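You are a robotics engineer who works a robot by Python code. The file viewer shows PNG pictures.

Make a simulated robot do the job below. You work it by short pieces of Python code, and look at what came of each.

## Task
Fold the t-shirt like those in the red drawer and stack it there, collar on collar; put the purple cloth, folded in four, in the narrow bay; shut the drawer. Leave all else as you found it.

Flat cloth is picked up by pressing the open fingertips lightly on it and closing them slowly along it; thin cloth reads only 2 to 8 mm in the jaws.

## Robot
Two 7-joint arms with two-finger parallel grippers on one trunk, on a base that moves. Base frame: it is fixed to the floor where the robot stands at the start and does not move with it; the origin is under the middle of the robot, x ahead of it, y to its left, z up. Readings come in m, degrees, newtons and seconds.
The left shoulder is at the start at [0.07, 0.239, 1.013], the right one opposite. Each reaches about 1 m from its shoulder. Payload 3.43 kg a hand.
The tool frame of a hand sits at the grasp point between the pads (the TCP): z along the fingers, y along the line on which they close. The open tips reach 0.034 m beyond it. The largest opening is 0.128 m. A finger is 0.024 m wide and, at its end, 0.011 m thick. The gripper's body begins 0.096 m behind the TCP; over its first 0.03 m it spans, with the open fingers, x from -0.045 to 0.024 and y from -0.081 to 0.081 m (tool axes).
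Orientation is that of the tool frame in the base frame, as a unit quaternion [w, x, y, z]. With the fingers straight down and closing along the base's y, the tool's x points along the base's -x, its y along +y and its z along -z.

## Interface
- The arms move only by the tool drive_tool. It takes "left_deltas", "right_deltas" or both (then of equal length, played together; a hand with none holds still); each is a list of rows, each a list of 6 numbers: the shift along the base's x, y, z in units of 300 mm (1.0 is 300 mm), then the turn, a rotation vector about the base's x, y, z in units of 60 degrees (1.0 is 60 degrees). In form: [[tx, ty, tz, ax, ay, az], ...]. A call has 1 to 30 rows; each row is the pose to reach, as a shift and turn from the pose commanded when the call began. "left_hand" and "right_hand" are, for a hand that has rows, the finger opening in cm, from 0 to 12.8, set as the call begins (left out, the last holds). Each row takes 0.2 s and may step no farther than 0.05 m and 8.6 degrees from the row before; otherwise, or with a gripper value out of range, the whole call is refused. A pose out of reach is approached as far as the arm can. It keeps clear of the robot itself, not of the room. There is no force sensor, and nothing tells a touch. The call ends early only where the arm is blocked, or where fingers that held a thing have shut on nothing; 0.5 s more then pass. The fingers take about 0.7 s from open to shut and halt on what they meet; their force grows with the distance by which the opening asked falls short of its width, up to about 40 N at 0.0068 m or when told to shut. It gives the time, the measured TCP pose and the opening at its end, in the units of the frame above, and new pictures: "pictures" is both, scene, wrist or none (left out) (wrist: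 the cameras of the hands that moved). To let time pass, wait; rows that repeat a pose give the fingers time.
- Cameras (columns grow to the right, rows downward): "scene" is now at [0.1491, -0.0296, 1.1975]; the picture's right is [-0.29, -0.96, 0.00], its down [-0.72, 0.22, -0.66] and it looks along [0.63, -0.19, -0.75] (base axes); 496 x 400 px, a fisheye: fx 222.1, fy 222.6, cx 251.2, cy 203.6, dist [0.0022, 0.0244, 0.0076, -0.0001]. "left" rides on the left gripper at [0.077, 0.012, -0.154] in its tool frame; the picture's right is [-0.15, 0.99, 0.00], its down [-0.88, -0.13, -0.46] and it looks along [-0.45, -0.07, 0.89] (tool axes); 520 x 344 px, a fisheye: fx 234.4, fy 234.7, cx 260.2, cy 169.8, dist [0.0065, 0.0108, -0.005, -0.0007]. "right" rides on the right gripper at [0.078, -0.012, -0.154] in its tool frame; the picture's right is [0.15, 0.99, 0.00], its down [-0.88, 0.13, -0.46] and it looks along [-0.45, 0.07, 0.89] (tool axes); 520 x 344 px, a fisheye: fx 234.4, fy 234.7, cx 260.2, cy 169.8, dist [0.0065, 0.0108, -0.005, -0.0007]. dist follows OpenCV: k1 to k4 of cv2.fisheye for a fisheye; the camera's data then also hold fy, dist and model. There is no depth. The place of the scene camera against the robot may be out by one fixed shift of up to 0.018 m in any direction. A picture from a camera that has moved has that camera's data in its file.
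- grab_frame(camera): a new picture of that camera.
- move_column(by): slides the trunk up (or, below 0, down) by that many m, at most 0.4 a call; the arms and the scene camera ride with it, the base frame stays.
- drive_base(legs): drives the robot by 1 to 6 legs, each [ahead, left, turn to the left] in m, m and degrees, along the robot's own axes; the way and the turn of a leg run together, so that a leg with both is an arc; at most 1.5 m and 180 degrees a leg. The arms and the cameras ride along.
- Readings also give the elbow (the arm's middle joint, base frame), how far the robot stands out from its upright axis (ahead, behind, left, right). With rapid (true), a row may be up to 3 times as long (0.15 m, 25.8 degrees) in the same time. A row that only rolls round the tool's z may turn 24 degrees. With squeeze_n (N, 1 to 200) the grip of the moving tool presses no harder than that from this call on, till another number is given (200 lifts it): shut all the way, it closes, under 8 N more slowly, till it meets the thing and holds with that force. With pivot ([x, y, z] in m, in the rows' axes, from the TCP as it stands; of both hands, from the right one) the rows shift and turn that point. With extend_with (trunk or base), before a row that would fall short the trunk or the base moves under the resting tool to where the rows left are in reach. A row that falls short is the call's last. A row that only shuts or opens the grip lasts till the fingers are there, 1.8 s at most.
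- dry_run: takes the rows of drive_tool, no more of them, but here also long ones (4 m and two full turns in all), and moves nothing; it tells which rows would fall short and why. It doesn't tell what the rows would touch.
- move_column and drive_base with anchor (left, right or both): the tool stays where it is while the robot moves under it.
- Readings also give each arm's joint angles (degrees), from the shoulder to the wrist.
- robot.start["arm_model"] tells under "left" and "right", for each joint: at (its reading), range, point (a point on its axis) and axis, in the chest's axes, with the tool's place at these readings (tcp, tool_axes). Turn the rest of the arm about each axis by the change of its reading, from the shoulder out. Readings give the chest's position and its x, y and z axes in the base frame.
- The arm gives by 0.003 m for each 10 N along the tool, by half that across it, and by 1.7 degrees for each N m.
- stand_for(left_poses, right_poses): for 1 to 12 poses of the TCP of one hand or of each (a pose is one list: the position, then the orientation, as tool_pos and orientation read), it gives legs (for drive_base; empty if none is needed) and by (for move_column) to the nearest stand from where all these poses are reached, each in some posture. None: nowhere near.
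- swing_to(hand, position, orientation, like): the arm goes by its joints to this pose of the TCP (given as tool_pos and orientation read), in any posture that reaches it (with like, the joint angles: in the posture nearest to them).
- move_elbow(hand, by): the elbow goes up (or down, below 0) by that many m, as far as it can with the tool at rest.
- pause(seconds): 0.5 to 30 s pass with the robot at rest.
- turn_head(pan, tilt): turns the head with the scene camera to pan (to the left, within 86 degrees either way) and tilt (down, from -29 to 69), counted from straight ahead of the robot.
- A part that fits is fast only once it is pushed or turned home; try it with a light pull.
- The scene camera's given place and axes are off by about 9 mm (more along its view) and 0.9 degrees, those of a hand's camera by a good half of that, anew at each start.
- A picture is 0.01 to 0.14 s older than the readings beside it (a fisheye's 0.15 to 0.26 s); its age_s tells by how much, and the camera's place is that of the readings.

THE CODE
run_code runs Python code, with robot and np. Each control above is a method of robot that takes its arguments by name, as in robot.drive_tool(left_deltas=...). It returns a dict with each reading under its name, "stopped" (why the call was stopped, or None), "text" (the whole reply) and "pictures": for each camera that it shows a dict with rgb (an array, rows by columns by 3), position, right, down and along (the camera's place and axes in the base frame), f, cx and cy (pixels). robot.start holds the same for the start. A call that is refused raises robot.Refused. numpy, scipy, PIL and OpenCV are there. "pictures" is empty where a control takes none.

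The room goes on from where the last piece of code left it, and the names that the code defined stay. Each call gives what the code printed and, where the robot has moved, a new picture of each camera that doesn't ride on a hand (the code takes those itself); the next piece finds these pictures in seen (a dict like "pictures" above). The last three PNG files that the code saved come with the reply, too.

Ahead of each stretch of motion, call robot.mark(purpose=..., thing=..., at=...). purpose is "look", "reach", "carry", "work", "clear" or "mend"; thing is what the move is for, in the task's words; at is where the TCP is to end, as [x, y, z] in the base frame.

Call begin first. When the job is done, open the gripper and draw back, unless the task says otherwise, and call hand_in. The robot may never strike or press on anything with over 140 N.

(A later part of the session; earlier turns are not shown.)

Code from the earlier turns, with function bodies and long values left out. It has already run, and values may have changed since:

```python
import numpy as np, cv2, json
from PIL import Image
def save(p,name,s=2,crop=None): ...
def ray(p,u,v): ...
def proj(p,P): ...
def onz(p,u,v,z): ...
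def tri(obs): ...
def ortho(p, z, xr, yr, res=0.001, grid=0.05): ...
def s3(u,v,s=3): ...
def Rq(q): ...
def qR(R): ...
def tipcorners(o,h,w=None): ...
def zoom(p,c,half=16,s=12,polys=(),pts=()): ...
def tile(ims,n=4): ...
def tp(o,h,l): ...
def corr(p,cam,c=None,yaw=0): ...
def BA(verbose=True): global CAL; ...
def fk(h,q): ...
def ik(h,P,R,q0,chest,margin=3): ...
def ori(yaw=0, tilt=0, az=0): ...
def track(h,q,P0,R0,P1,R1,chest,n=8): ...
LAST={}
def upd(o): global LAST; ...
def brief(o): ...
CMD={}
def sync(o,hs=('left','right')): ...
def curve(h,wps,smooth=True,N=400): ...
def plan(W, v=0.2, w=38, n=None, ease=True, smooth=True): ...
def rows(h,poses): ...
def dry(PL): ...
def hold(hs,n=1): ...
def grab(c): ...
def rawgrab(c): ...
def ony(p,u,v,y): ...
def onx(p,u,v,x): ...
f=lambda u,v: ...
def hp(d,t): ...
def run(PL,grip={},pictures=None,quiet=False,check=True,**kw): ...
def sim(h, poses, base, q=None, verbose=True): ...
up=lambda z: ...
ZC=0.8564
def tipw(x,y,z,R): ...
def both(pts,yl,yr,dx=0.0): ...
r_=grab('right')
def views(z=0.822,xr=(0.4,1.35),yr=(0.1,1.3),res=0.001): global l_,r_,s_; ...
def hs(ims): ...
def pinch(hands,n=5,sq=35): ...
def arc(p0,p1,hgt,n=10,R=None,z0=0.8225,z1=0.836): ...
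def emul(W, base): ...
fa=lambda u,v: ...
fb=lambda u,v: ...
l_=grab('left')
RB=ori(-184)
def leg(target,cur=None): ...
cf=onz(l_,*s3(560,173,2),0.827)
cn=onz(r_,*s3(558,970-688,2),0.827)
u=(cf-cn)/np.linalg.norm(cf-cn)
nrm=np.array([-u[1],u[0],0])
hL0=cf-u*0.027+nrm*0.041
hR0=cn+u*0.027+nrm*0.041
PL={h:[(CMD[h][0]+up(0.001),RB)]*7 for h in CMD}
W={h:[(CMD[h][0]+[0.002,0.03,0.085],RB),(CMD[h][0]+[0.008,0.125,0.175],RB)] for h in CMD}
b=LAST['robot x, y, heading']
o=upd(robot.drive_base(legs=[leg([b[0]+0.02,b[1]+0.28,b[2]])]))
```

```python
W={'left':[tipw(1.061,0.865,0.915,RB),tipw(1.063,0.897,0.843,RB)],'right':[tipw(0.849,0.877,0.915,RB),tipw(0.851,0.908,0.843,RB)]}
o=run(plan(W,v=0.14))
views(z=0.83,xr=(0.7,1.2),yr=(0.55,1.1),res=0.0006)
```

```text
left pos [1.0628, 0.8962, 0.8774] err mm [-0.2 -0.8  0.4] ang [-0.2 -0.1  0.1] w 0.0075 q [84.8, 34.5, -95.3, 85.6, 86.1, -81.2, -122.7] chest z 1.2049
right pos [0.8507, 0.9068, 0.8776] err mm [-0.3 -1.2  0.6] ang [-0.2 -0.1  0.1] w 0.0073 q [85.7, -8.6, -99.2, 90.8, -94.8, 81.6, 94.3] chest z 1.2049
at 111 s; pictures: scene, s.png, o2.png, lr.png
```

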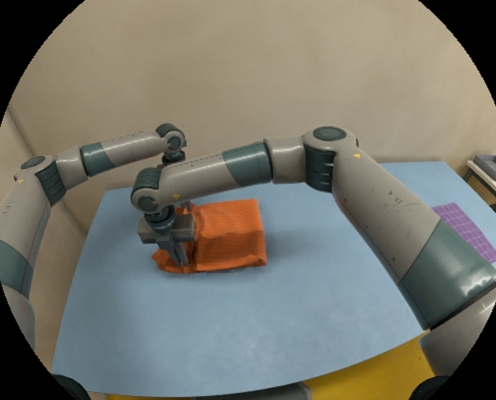

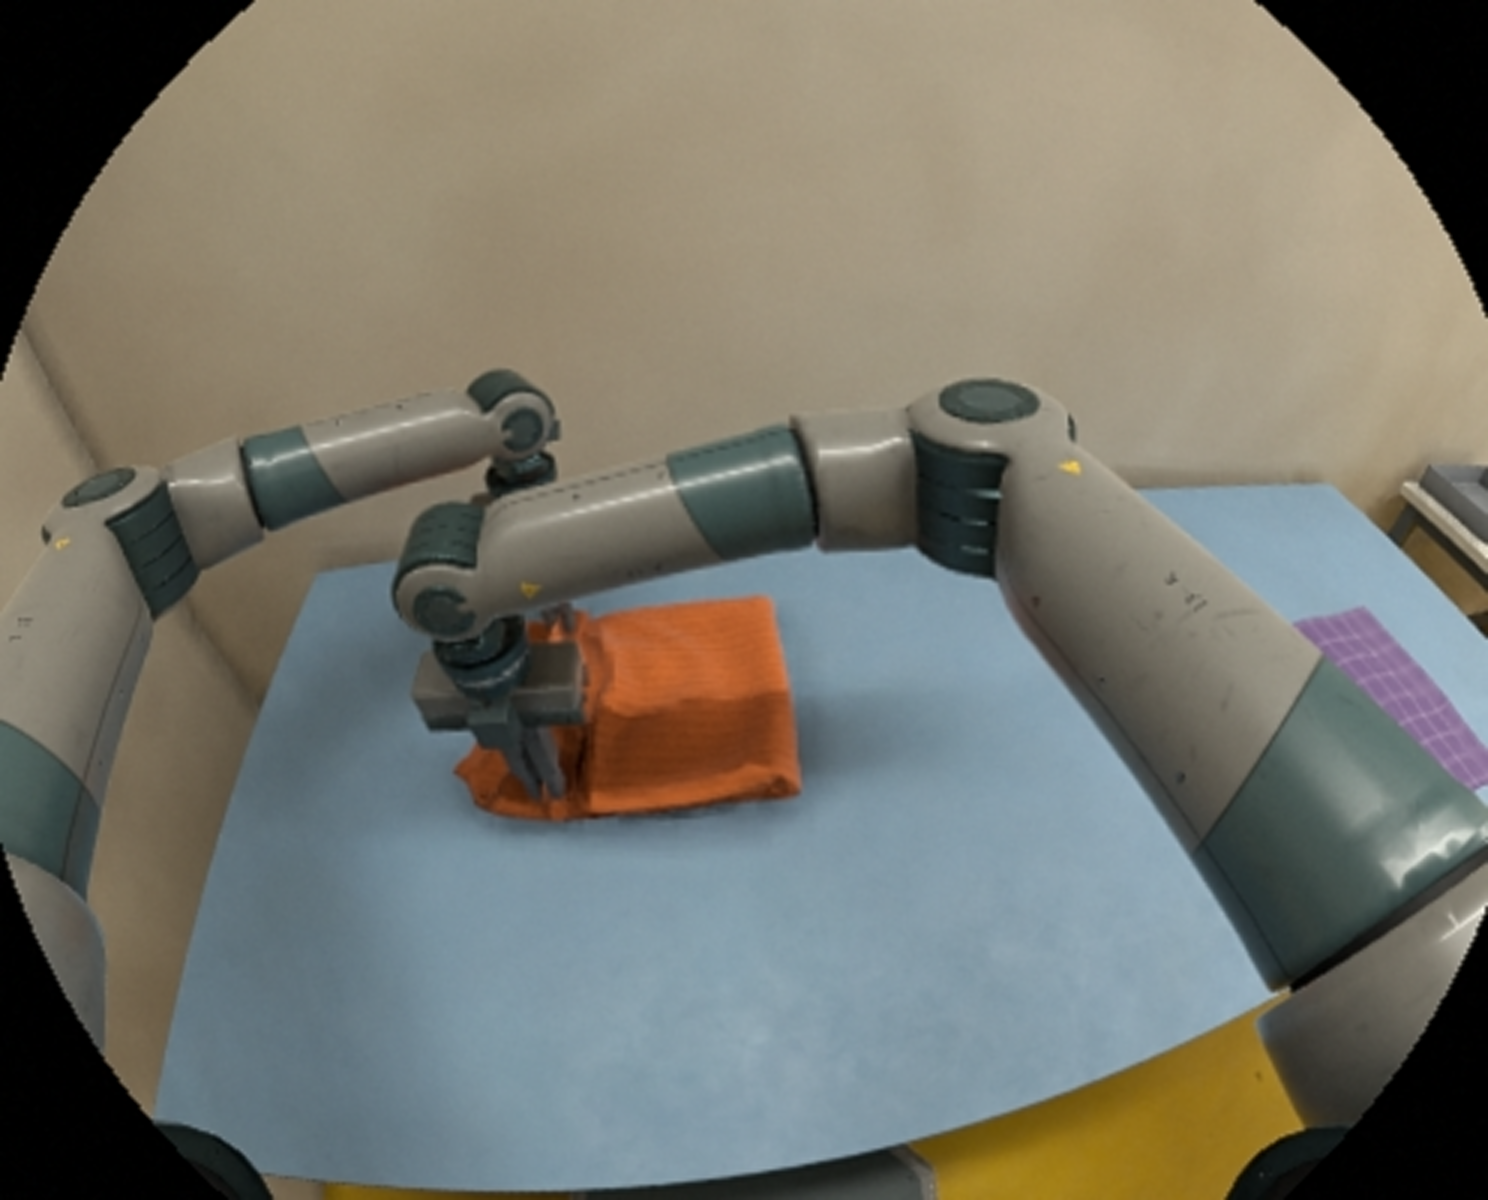

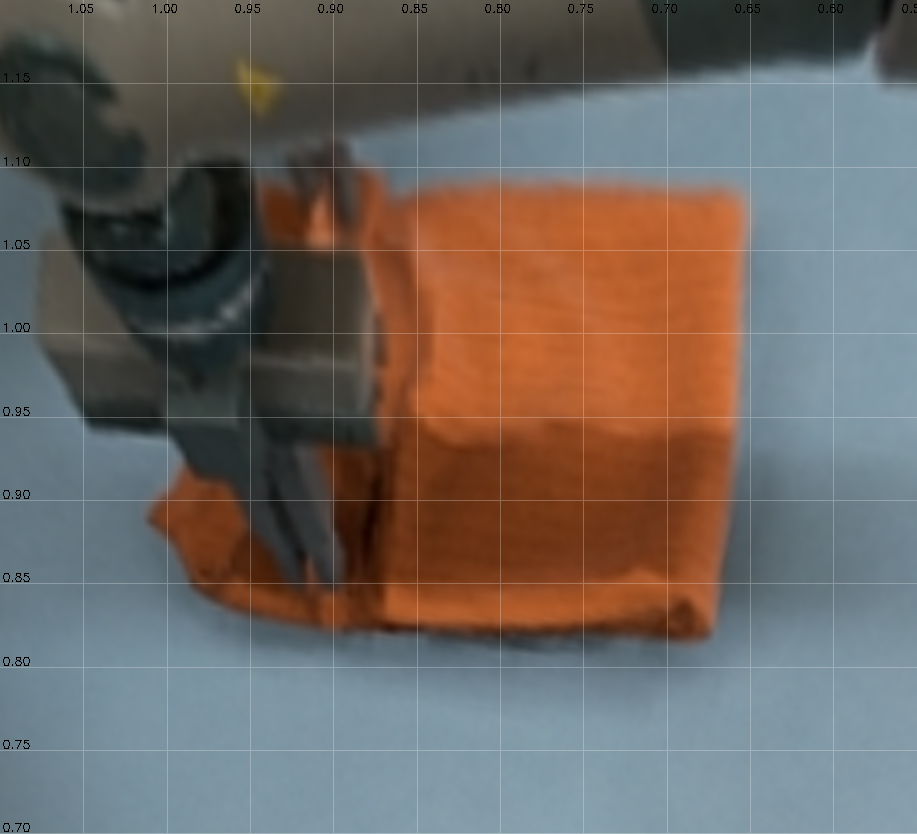

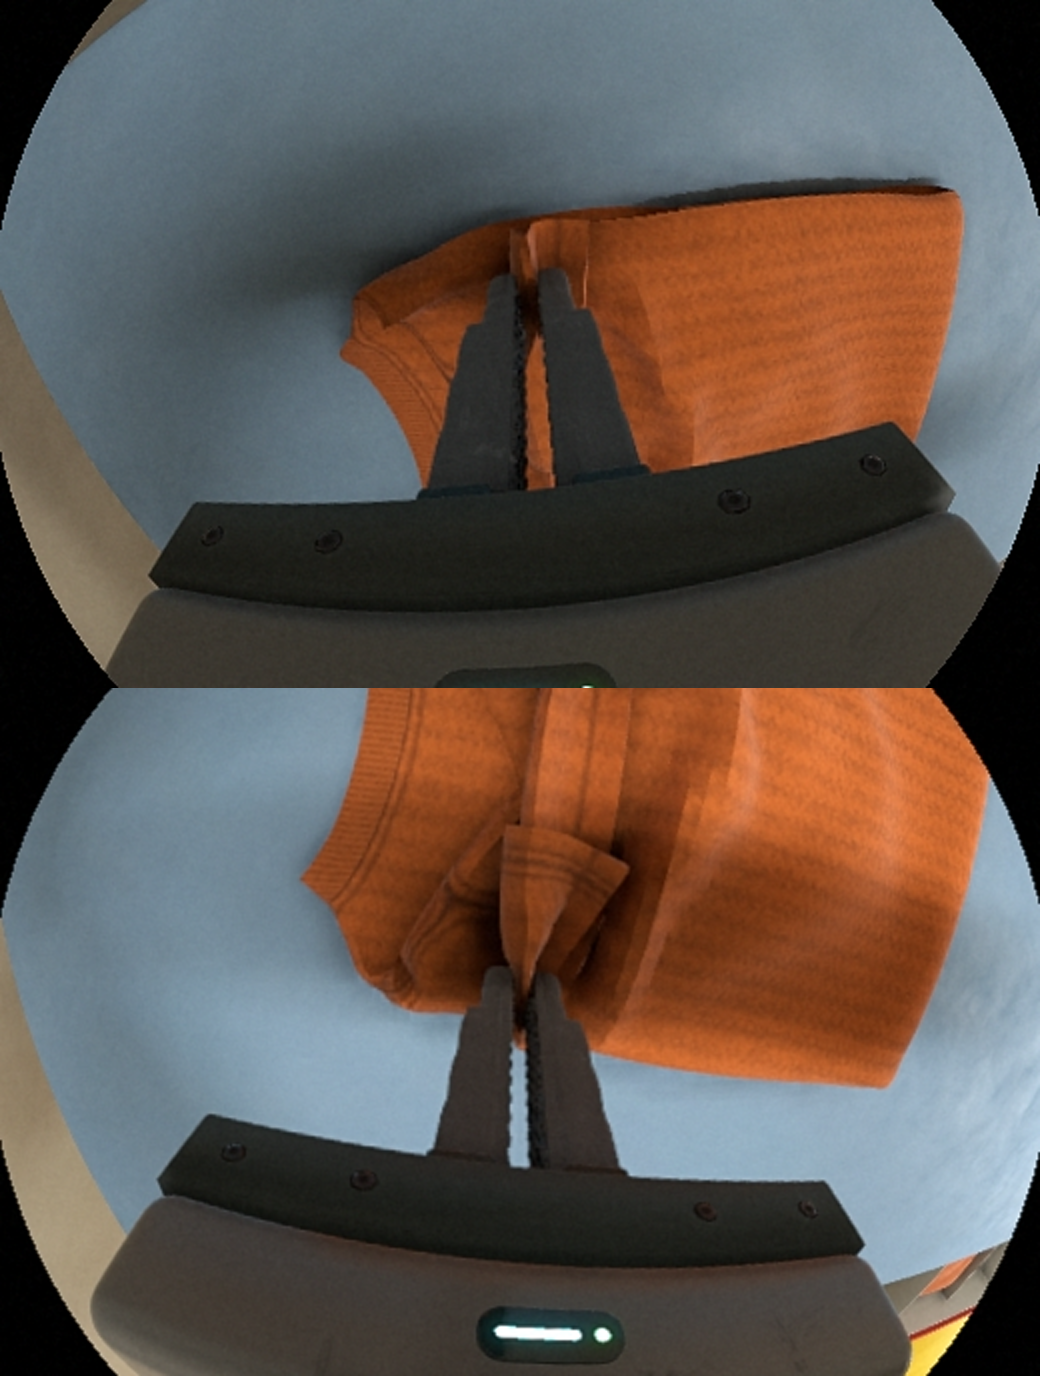

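```python
robot.mark(purpose="clear",thing="t-shirt hem",at=list(CMD['left'][0]+[0,0.03,0.06]))
W={h:[(CMD[h][0]+[0,0.008,0.02],None),(CMD[h][0]+[0,0.028,0.06],None)] for h in CMD}
PL=plan(W,v=0.1); PL={h:[CMD[h]]*2+PL[h] for h in PL}
o=run(PL,grip={'left':7.0,'right':7.0})
views(z=0.83,xr=(0.7,1.2),yr=(0.55,1.1),res=0.0006)
Image.fromarray(hs([ortho(l_,0.83,(0.78,1.15),(0.75,1.08),res=0.0005),ortho(r_,0.83,(0.78,1.15),(0.75,1.08),res=0.0005)])).save('o.png')
```

```text
left pos [1.0624, 0.9241, 0.9367] err mm [-0.6 -0.9 -0.3] ang [0.  0.  0.1] w 0.0699 q [88.7, 38.1, -93.4, 88.2, 88.9, -85.8, -124.0] chest z 1.2111
right pos [0.851, 0.9353, 0.9367] err mm [ 0.  -0.7 -0.3] ang [-0.3  0.   0.1] w 0.0704 q [89.6, -12.0, -95.1, 87.8, -90.5, 85.1, 94.1] chest z 1.2111
at 118 s; pictures: scene, o2.png, lr.png, o.png
```

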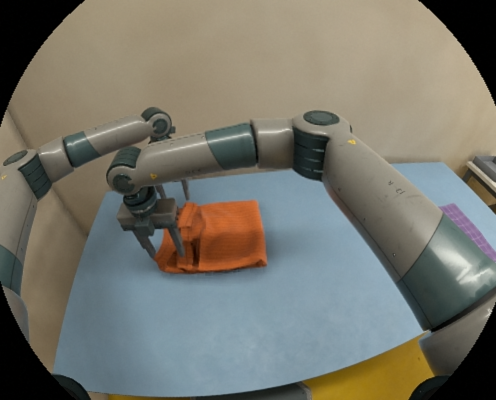

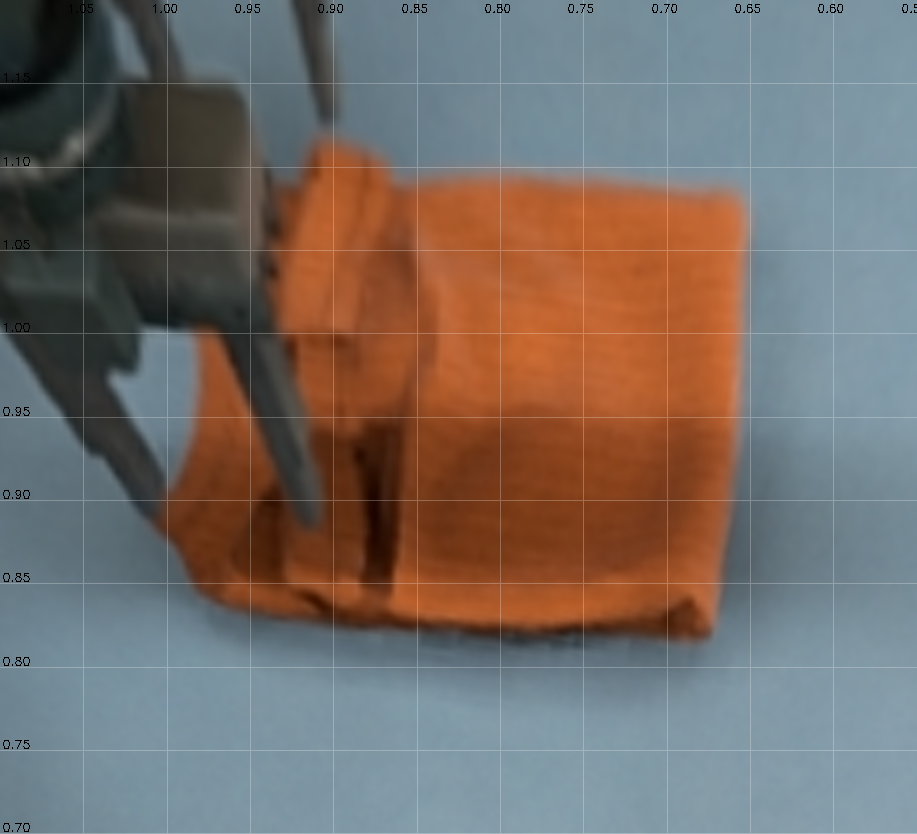

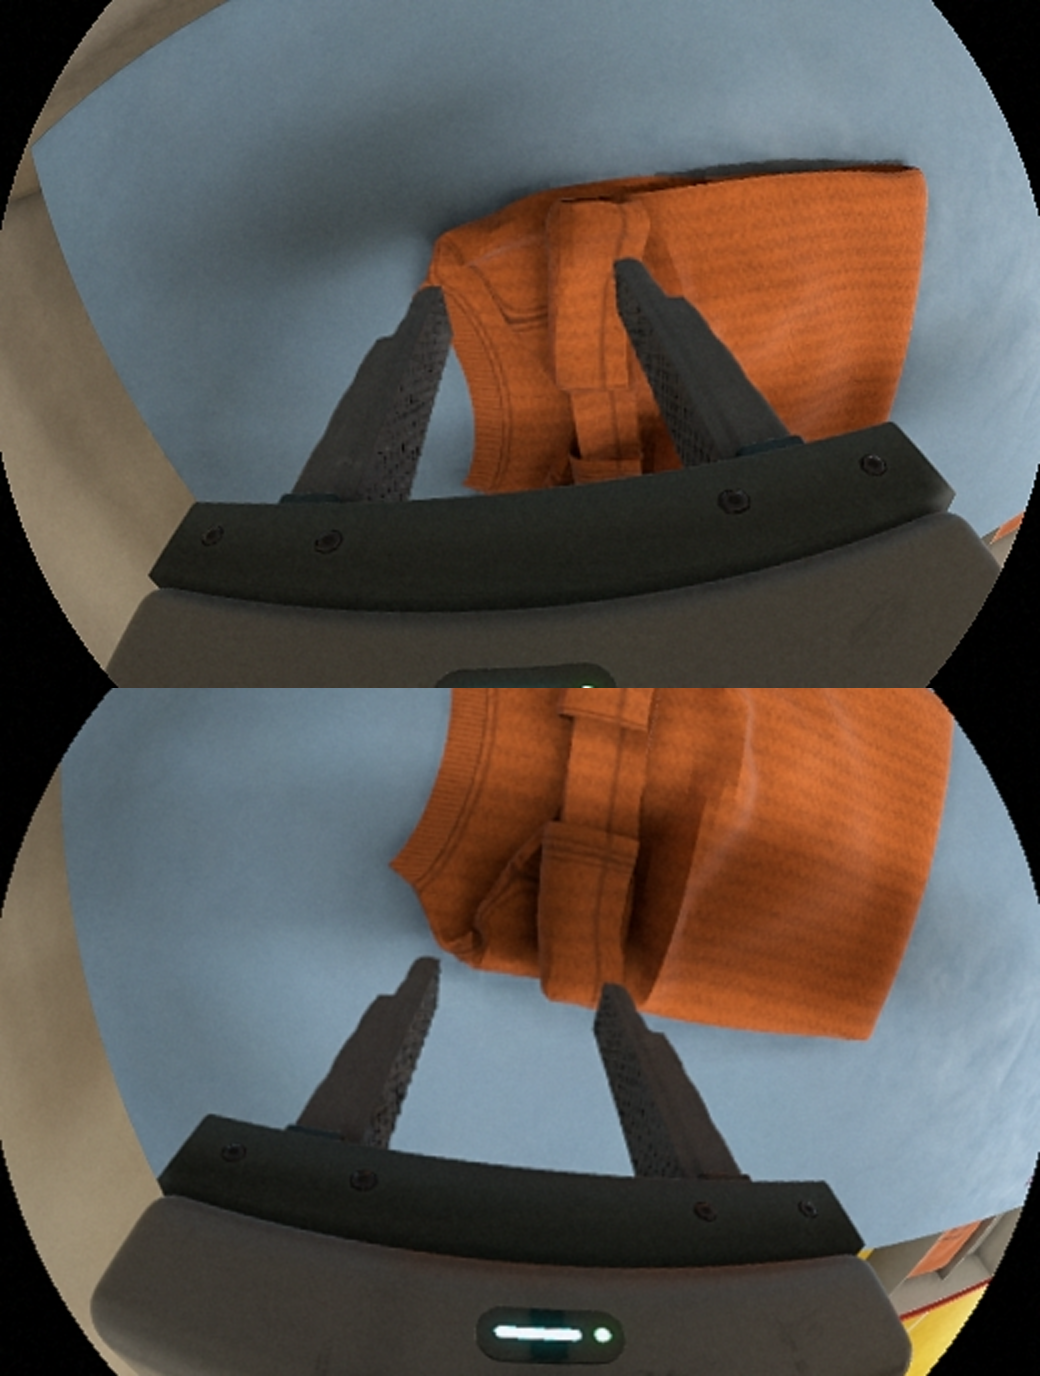

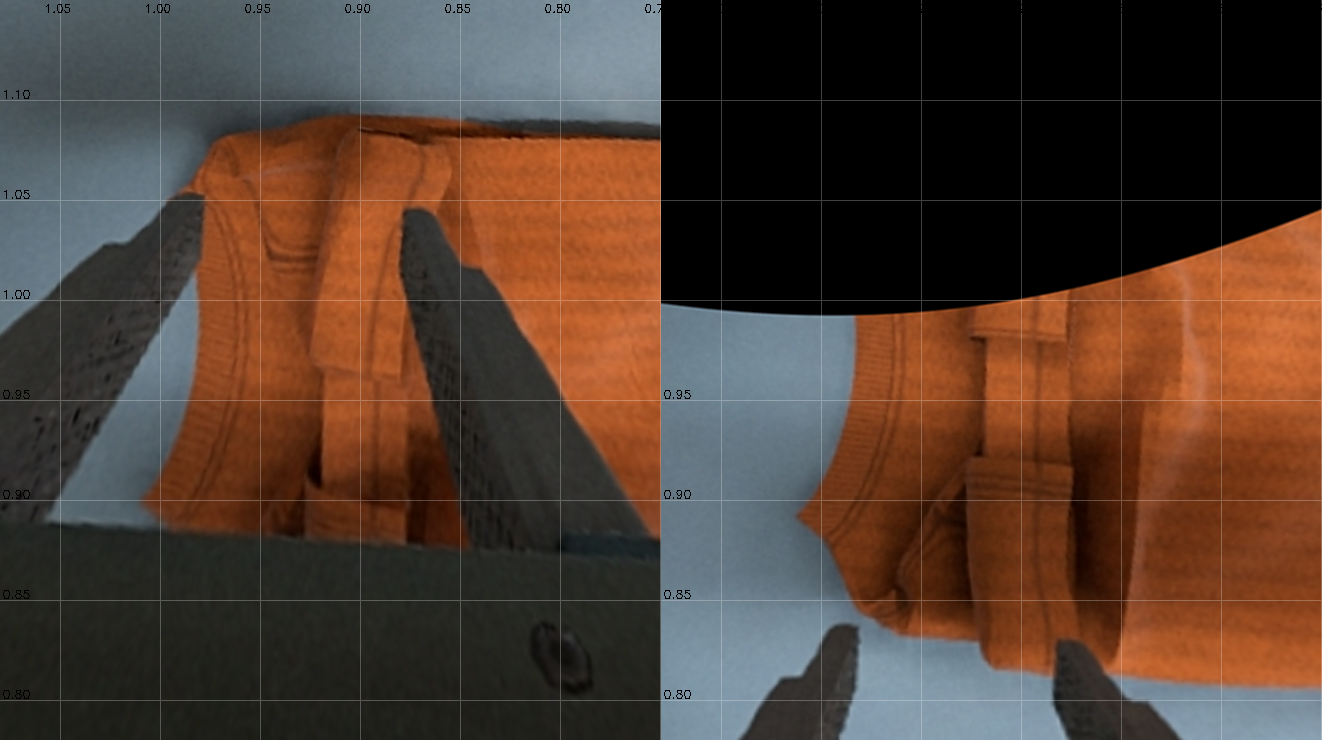

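```python
cL=np.array([1.055,0.912]); cR=np.array([0.862,0.925])
PL=plan({'left':[tipw(cL[0],cL[1],0.875,RB),tipw(cL[0],cL[1],0.840,RB)],'right':[tipw(cR[0],cR[1],0.875,RB),tipw(cR[0],cR[1],0.840,RB)]},v=0.08)
keep=dict(CMD)
for h in PL: CMD[h]=PL[h][-1]
PS=plan({h:[tipw(c[0]+0.001,c[1]+0.03,0.843,RB),tipw(c[0]+0.003,c[1]+0.06,0.850,RB),tipw(c[0]+0.005,c[1]+0.082,0.858,RB),tipw(c[0]+0.005,c[1]+0.082,0.885,RB)] for h,c in(('left',cL),('right',cR))},v=0.08)
CMD.update(keep)
dry({h:PL[h]+PS[h] for h in PL})
robot.mark(purpose="work",thing="t-shirt hem",at=list(PS['left'][-1][0]))
o=run(PL,grip={'left':12.0,'right':12.0})
views(z=0.83,xr=(0.7,1.2),yr=(0.55,1.1),res=0.0006)
```

```text
DRY 15 every row is in reach
left pos [1.0548, 0.9113, 0.8739] err mm [-0.2 -0.7 -0.1] ang [0.  0.1 0.1] w 0.1199 q [83.3, 36.5, -94.3, 87.7, 84.7, -81.4, -122.5] chest z 1.2111
right pos [0.8617, 0.924, 0.8743] err mm [-0.3 -1.   0.3] ang [-0.3  0.1  0.2] w 0.1204 q [84.7, -11.1, -99.6, 85.8, -94.8, 81.3, 91.9] chest z 1.2111
at 120 s; pictures: scene, s.png, o2.png, lr.png
```

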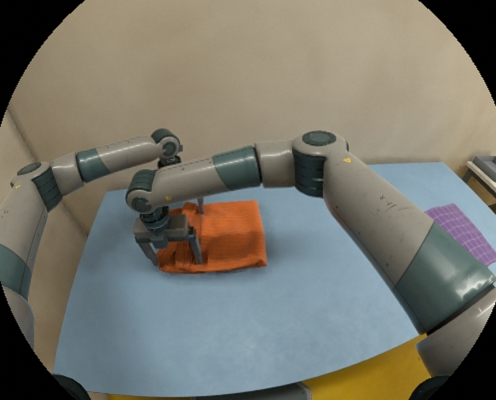

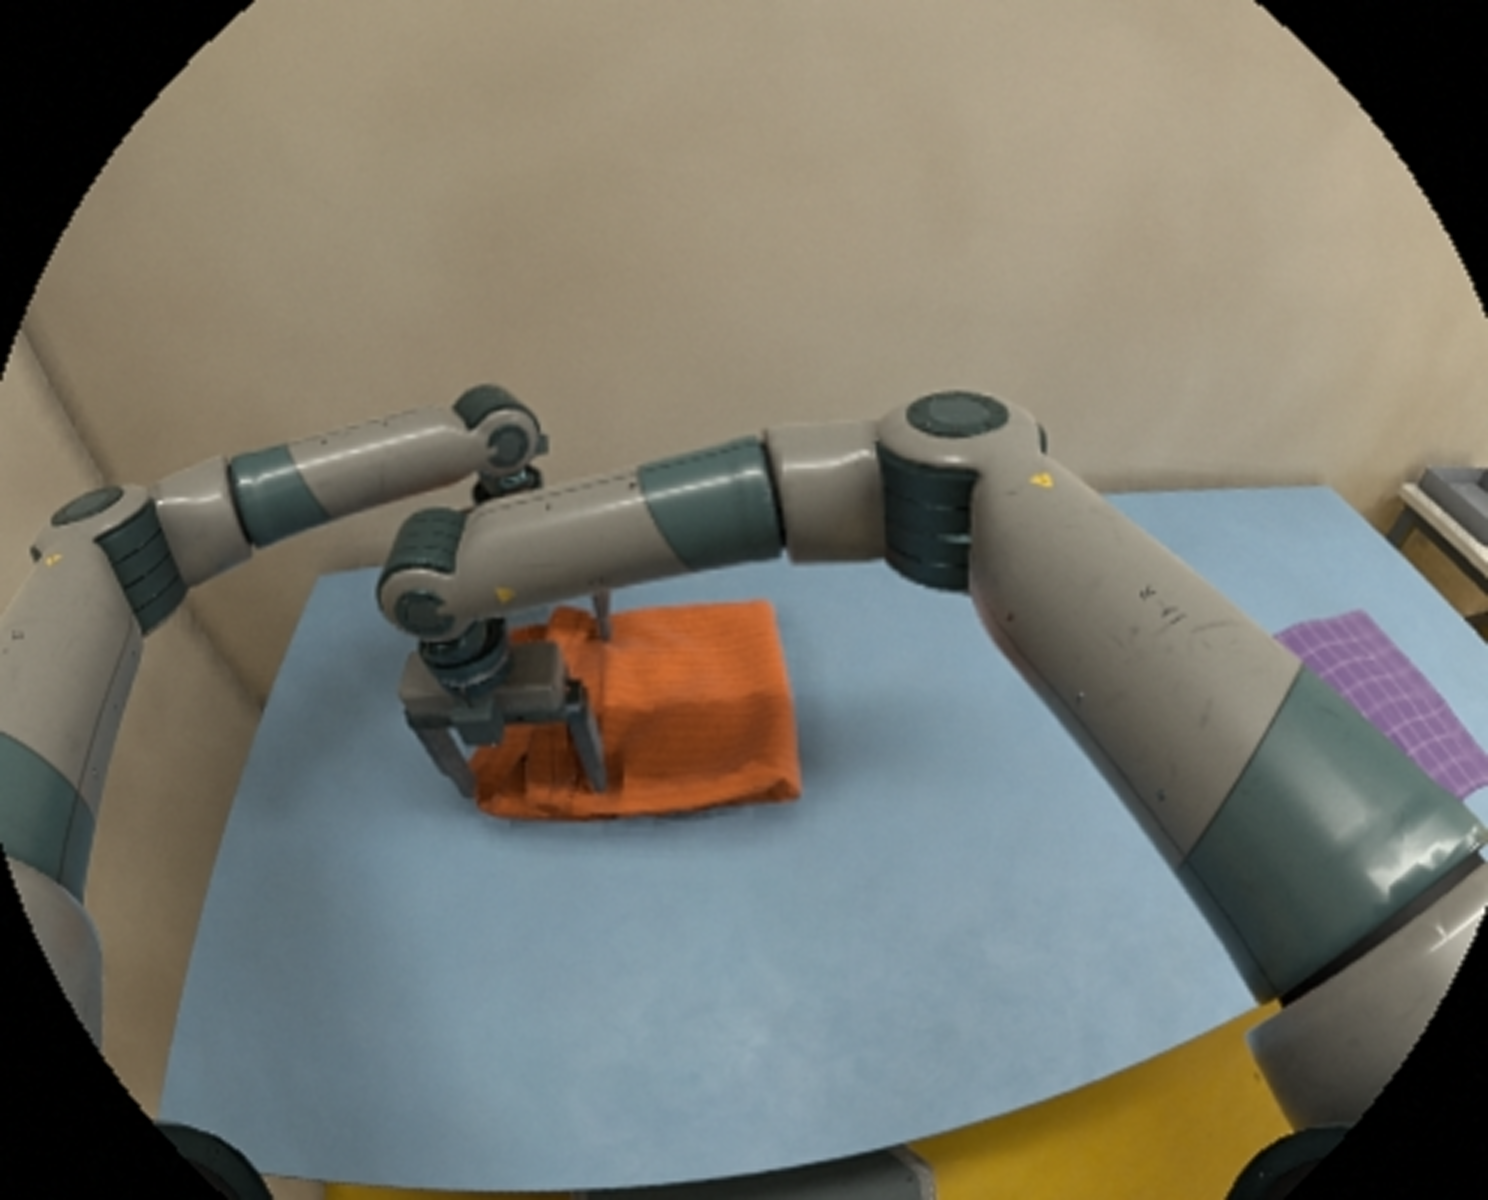

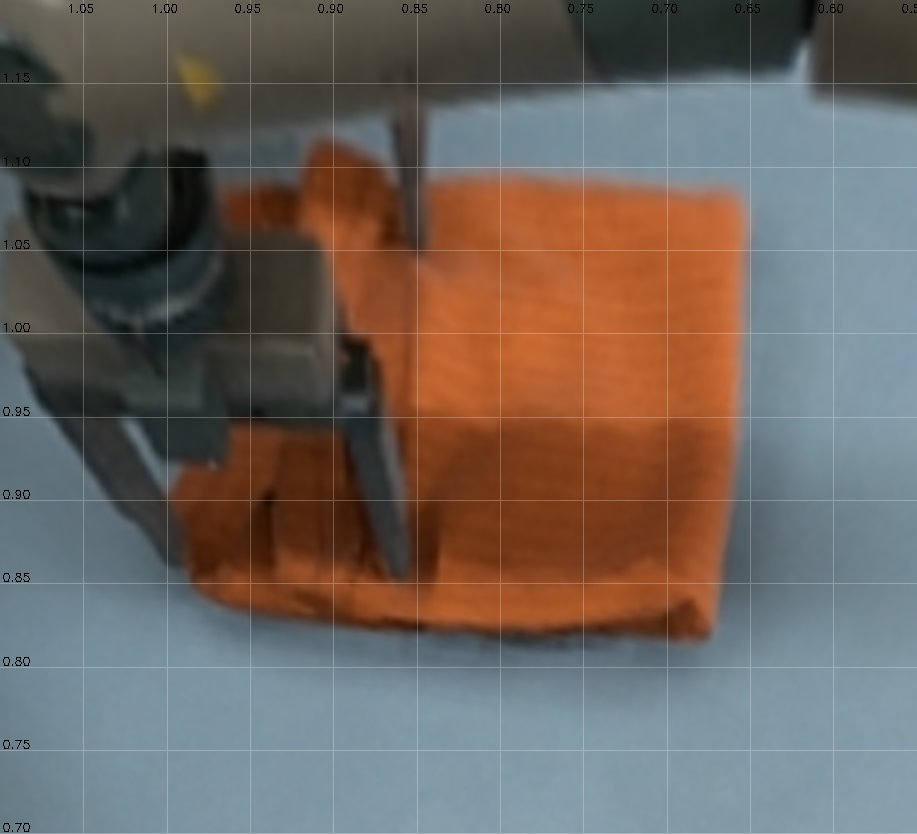

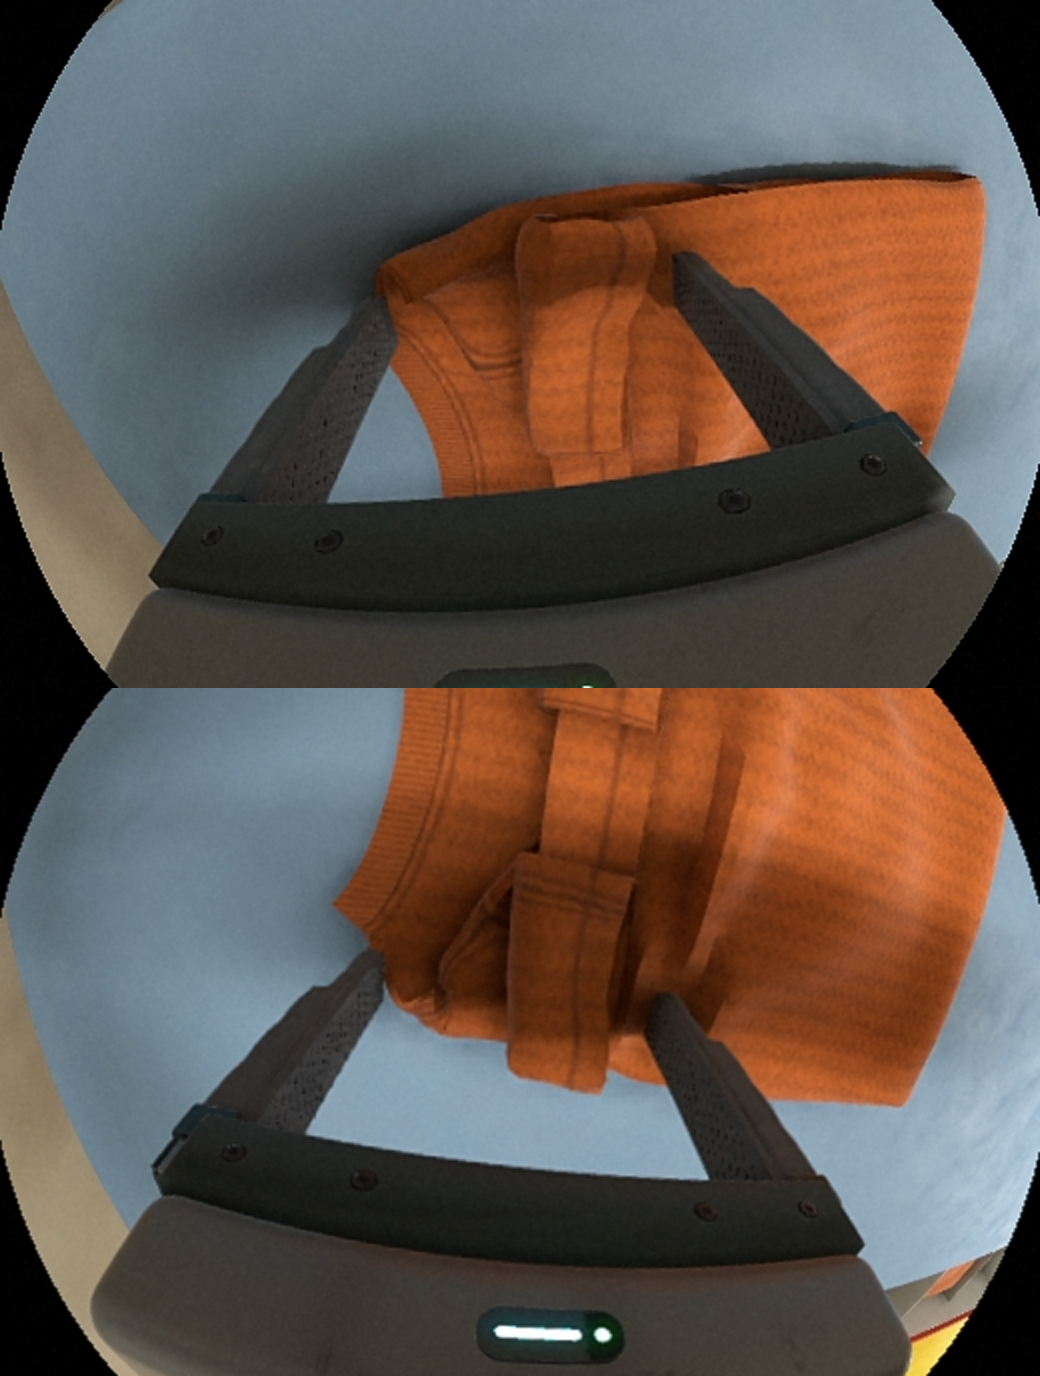

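```python
o=run(PS)
views(z=0.83,xr=(0.7,1.2),yr=(0.55,1.1),res=0.0006)
Image.fromarray(hs([ortho(l_,0.83,(0.78,1.15),(0.75,1.08),res=0.0005),ortho(r_,0.83,(0.78,1.15),(0.75,1.08),res=0.0005)])).save('o.png')
```

```text
left pos [1.06, 0.9934, 0.9187] err mm [ 0.  -0.6 -0.3] ang [-0.1  0.1  0.1] w 0.1199 q [86.4, 45.4, -92.7, 90.1, 87.3, -84.6, -129.4] chest z 1.213
right pos [0.8669, 1.0062, 0.9192] err mm [-0.1 -0.8  0.2] ang [-0.2  0.1  0.2] w 0.1204 q [87.1, -22.2, -95.9, 71.9, -91.3, 84.7, 88.5] chest z 1.213
at 122 s; pictures: scene, o2.png, lr.png, o.png
```

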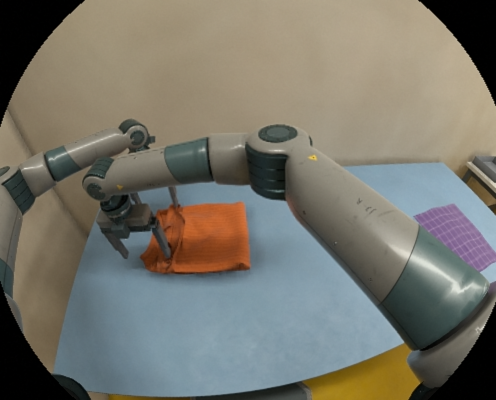

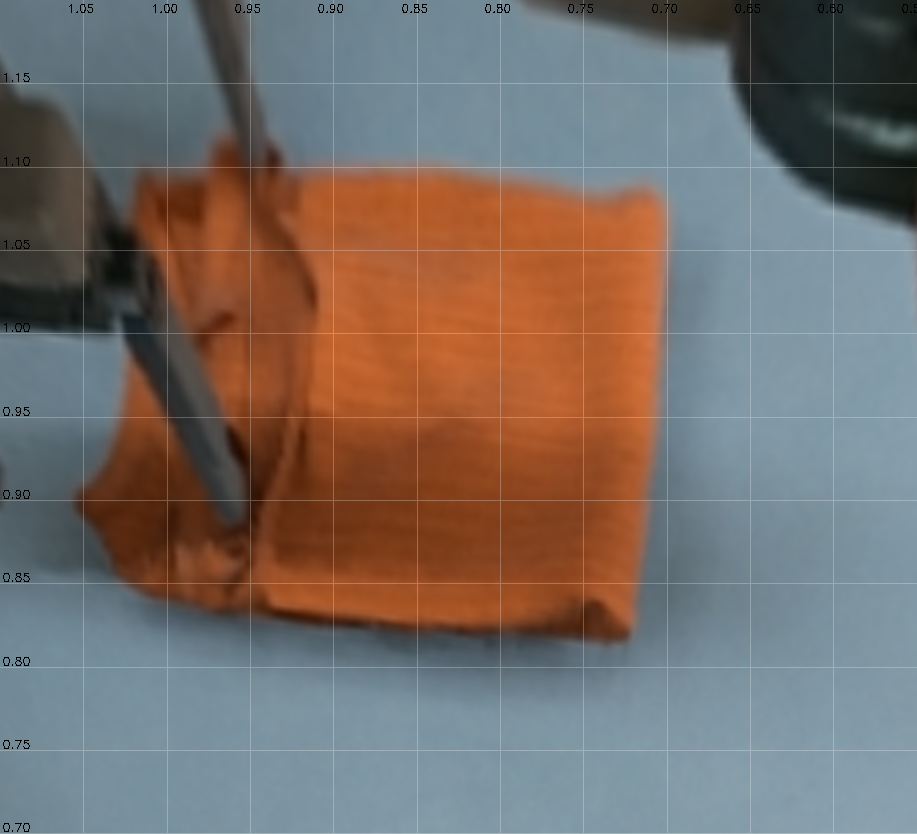

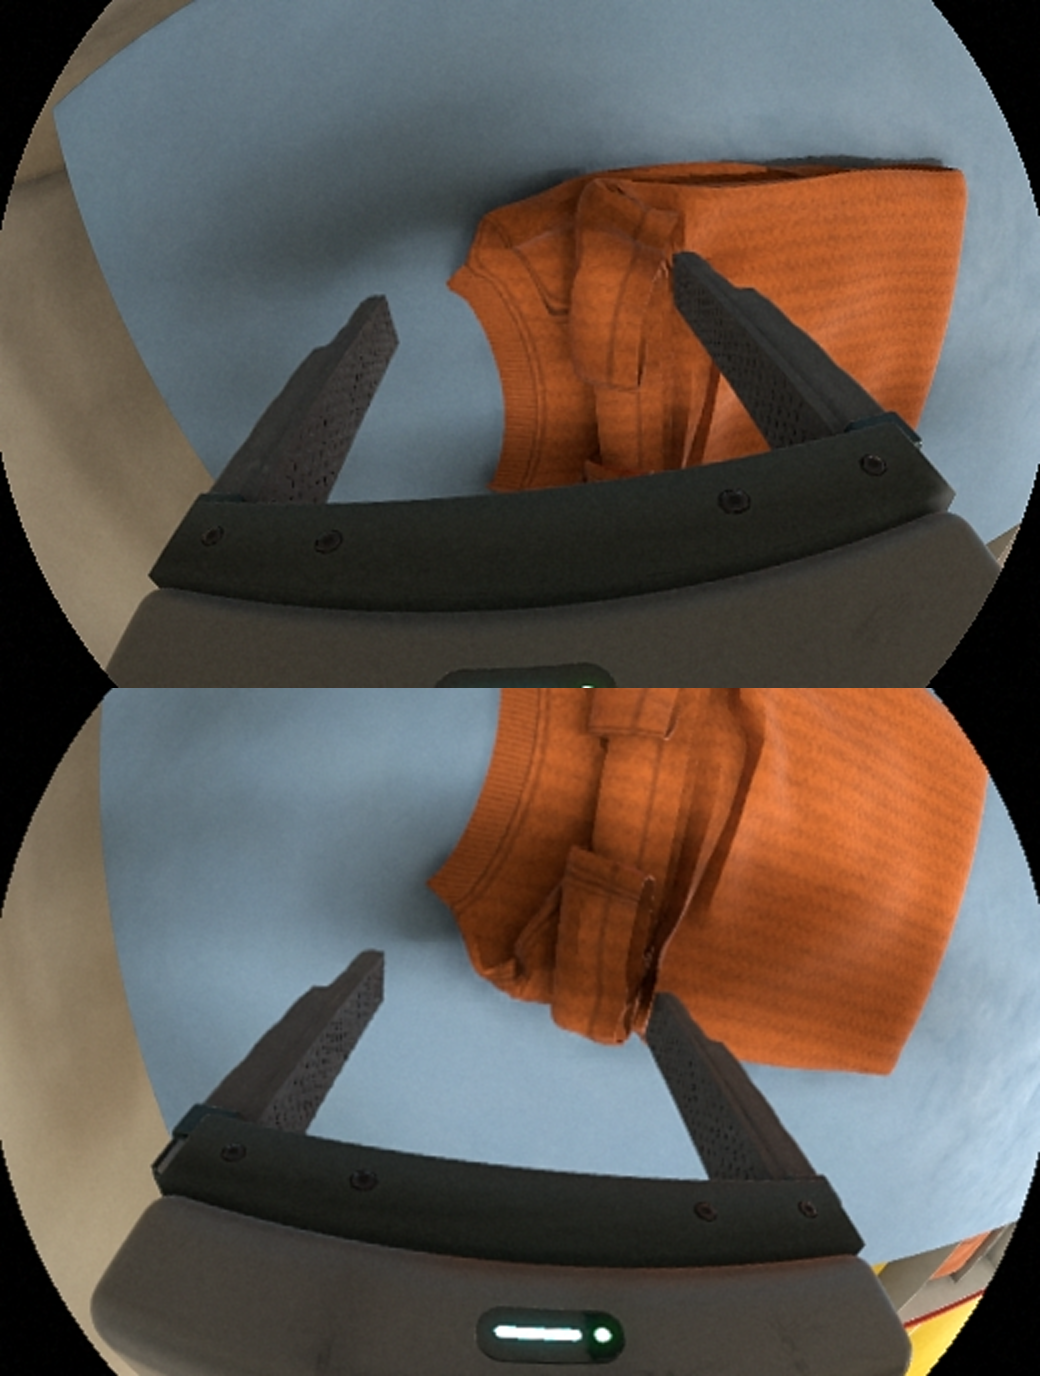

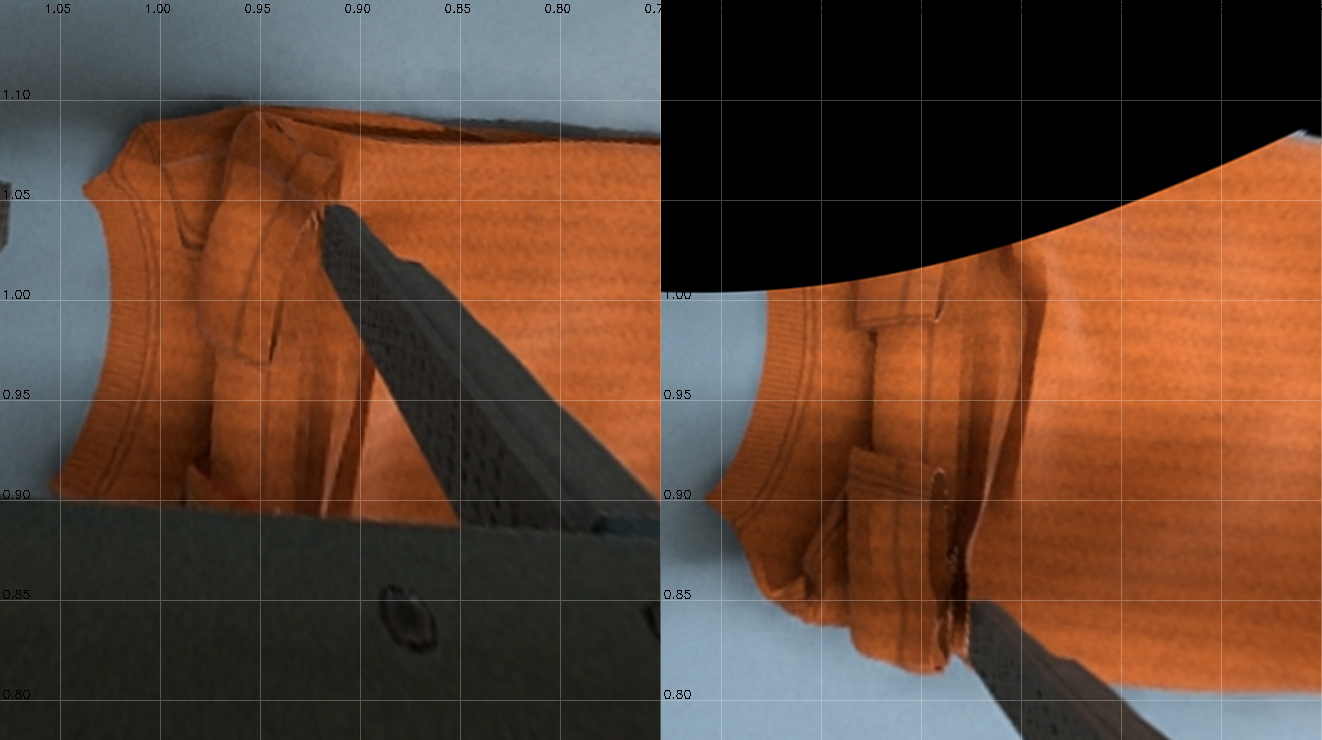

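```python
fL=np.array([1.054,0.749,0.8635]); fR=np.array([0.848,0.767,0.8635])
RB=ori(-185)
robot.mark(purpose="reach",thing="t-shirt",at=list(fL))
W={'left':[(fL+[0.003,0.12,0.07],RB),(fL+up(0.04),RB)],'right':[(fR+[0.006,0.12,0.07],RB),(fR+up(0.04),RB)]}
o=run(plan(W),grip={'left':6.5,'right':6.5})
views(z=0.835,xr=(0.7,1.2),yr=(0.55,1.1),res=0.0006)
Image.fromarray(hs([ortho(l_,0.835,(0.78,1.15),(0.62,0.95),res=0.0005),ortho(r_,0.835,(0.78,1.15),(0.62,0.95),res=0.0005)])).save('o.png')
```

```text
left pos [1.054, 0.7484, 0.9034] err mm [ 0.  -0.6 -0.1] ang [0.1 0.2 0.1] w 0.0649 q [85.7, 17.5, -93.8, 75.9, 87.1, -84.1, -116.5] chest z 1.2123
right pos [0.8474, 0.7668, 0.9033] err mm [-0.6 -0.2 -0.2] ang [-0.  -0.1  0.1] w 0.0655 q [87.5, 10.2, -98.3, 107.9, -95.4, 82.4, 93.5] chest z 1.2123
at 125 s; pictures: scene, o2.png, lr.png, o.png
```

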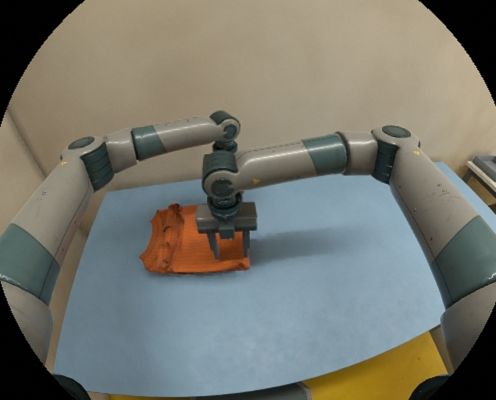

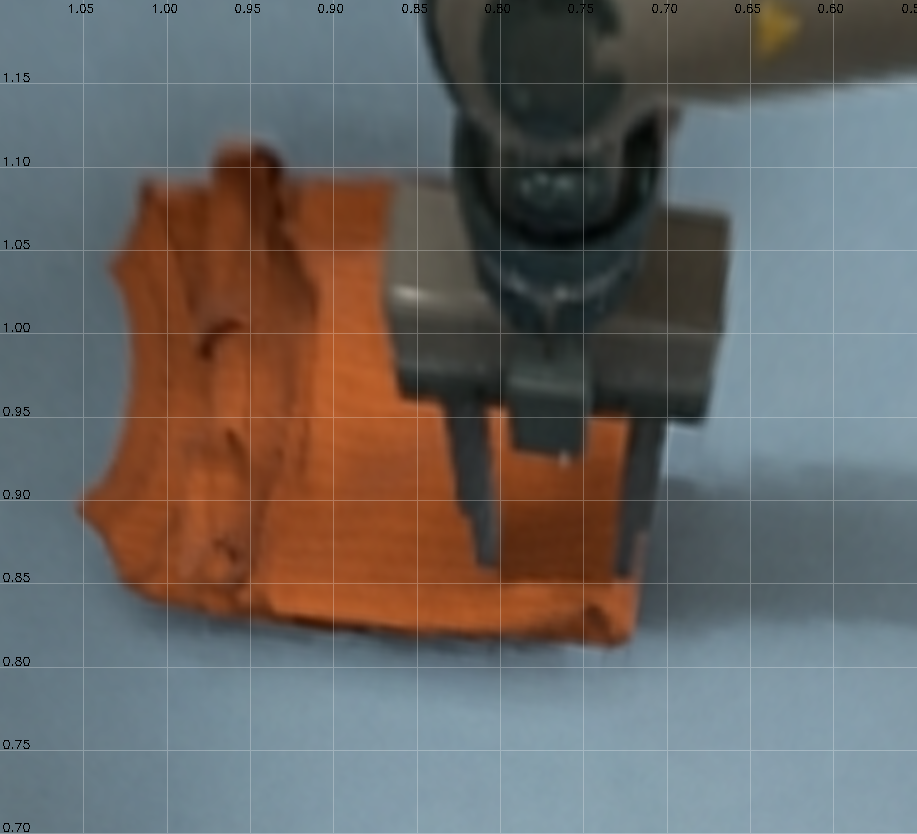

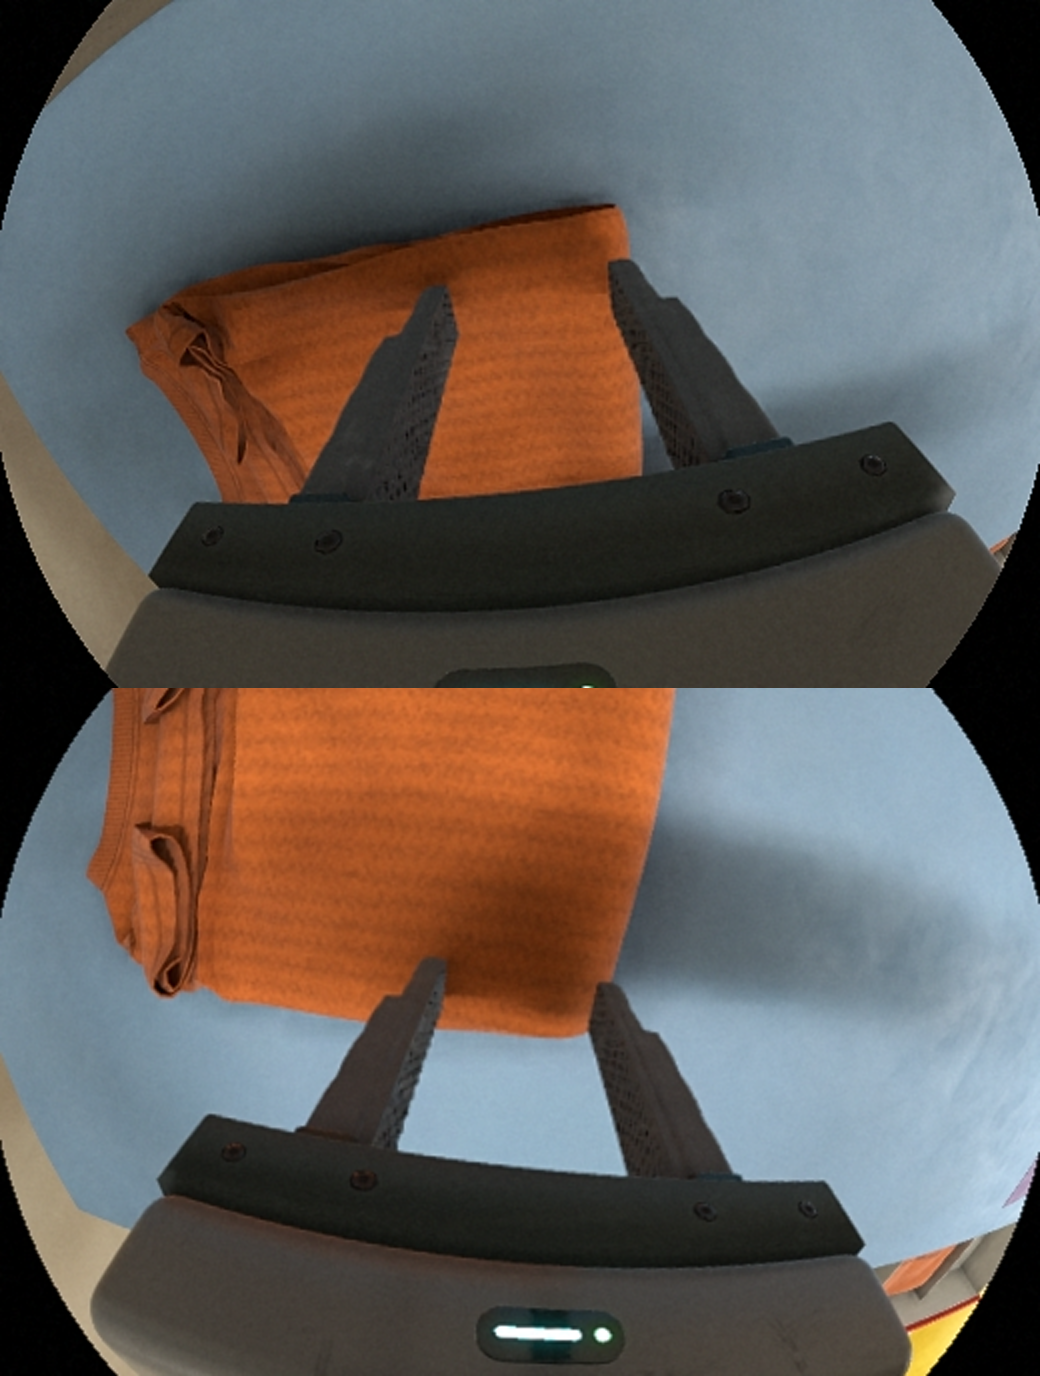

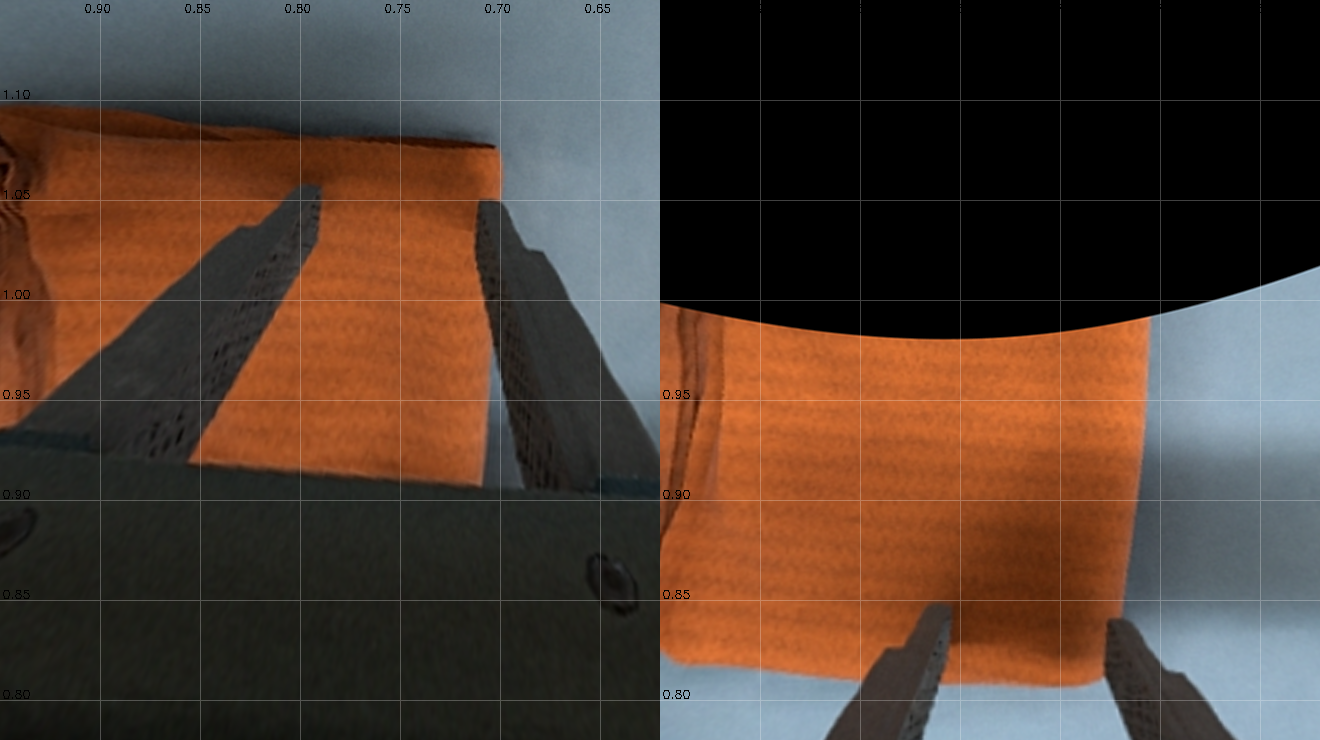

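```python
fL=np.array([1.050,0.748,0.8645]); fR=np.array([0.846,0.766,0.8645])
o=run(plan({'left':[(fL,RB)],'right':[(fR,RB)]},v=0.07))
```

```text
left pos [1.0496, 0.7475, 0.8664] err mm [-0.4 -0.5  1.9] ang [0.1 0.1 0.1] w 0.0648 q [82.6, 17.0, -94.5, 75.2, 84.7, -81.8, -116.4] chest z 1.2125
right pos [0.8464, 0.7661, 0.8671] err mm [0.4 0.1 2.6] ang [-0.1 -0.2  0.1] w 0.0655 q [84.4, 9.9, -100.5, 106.7, -99.1, 80.7, 93.2] chest z 1.2125
at 127 s; pictures: scene
```

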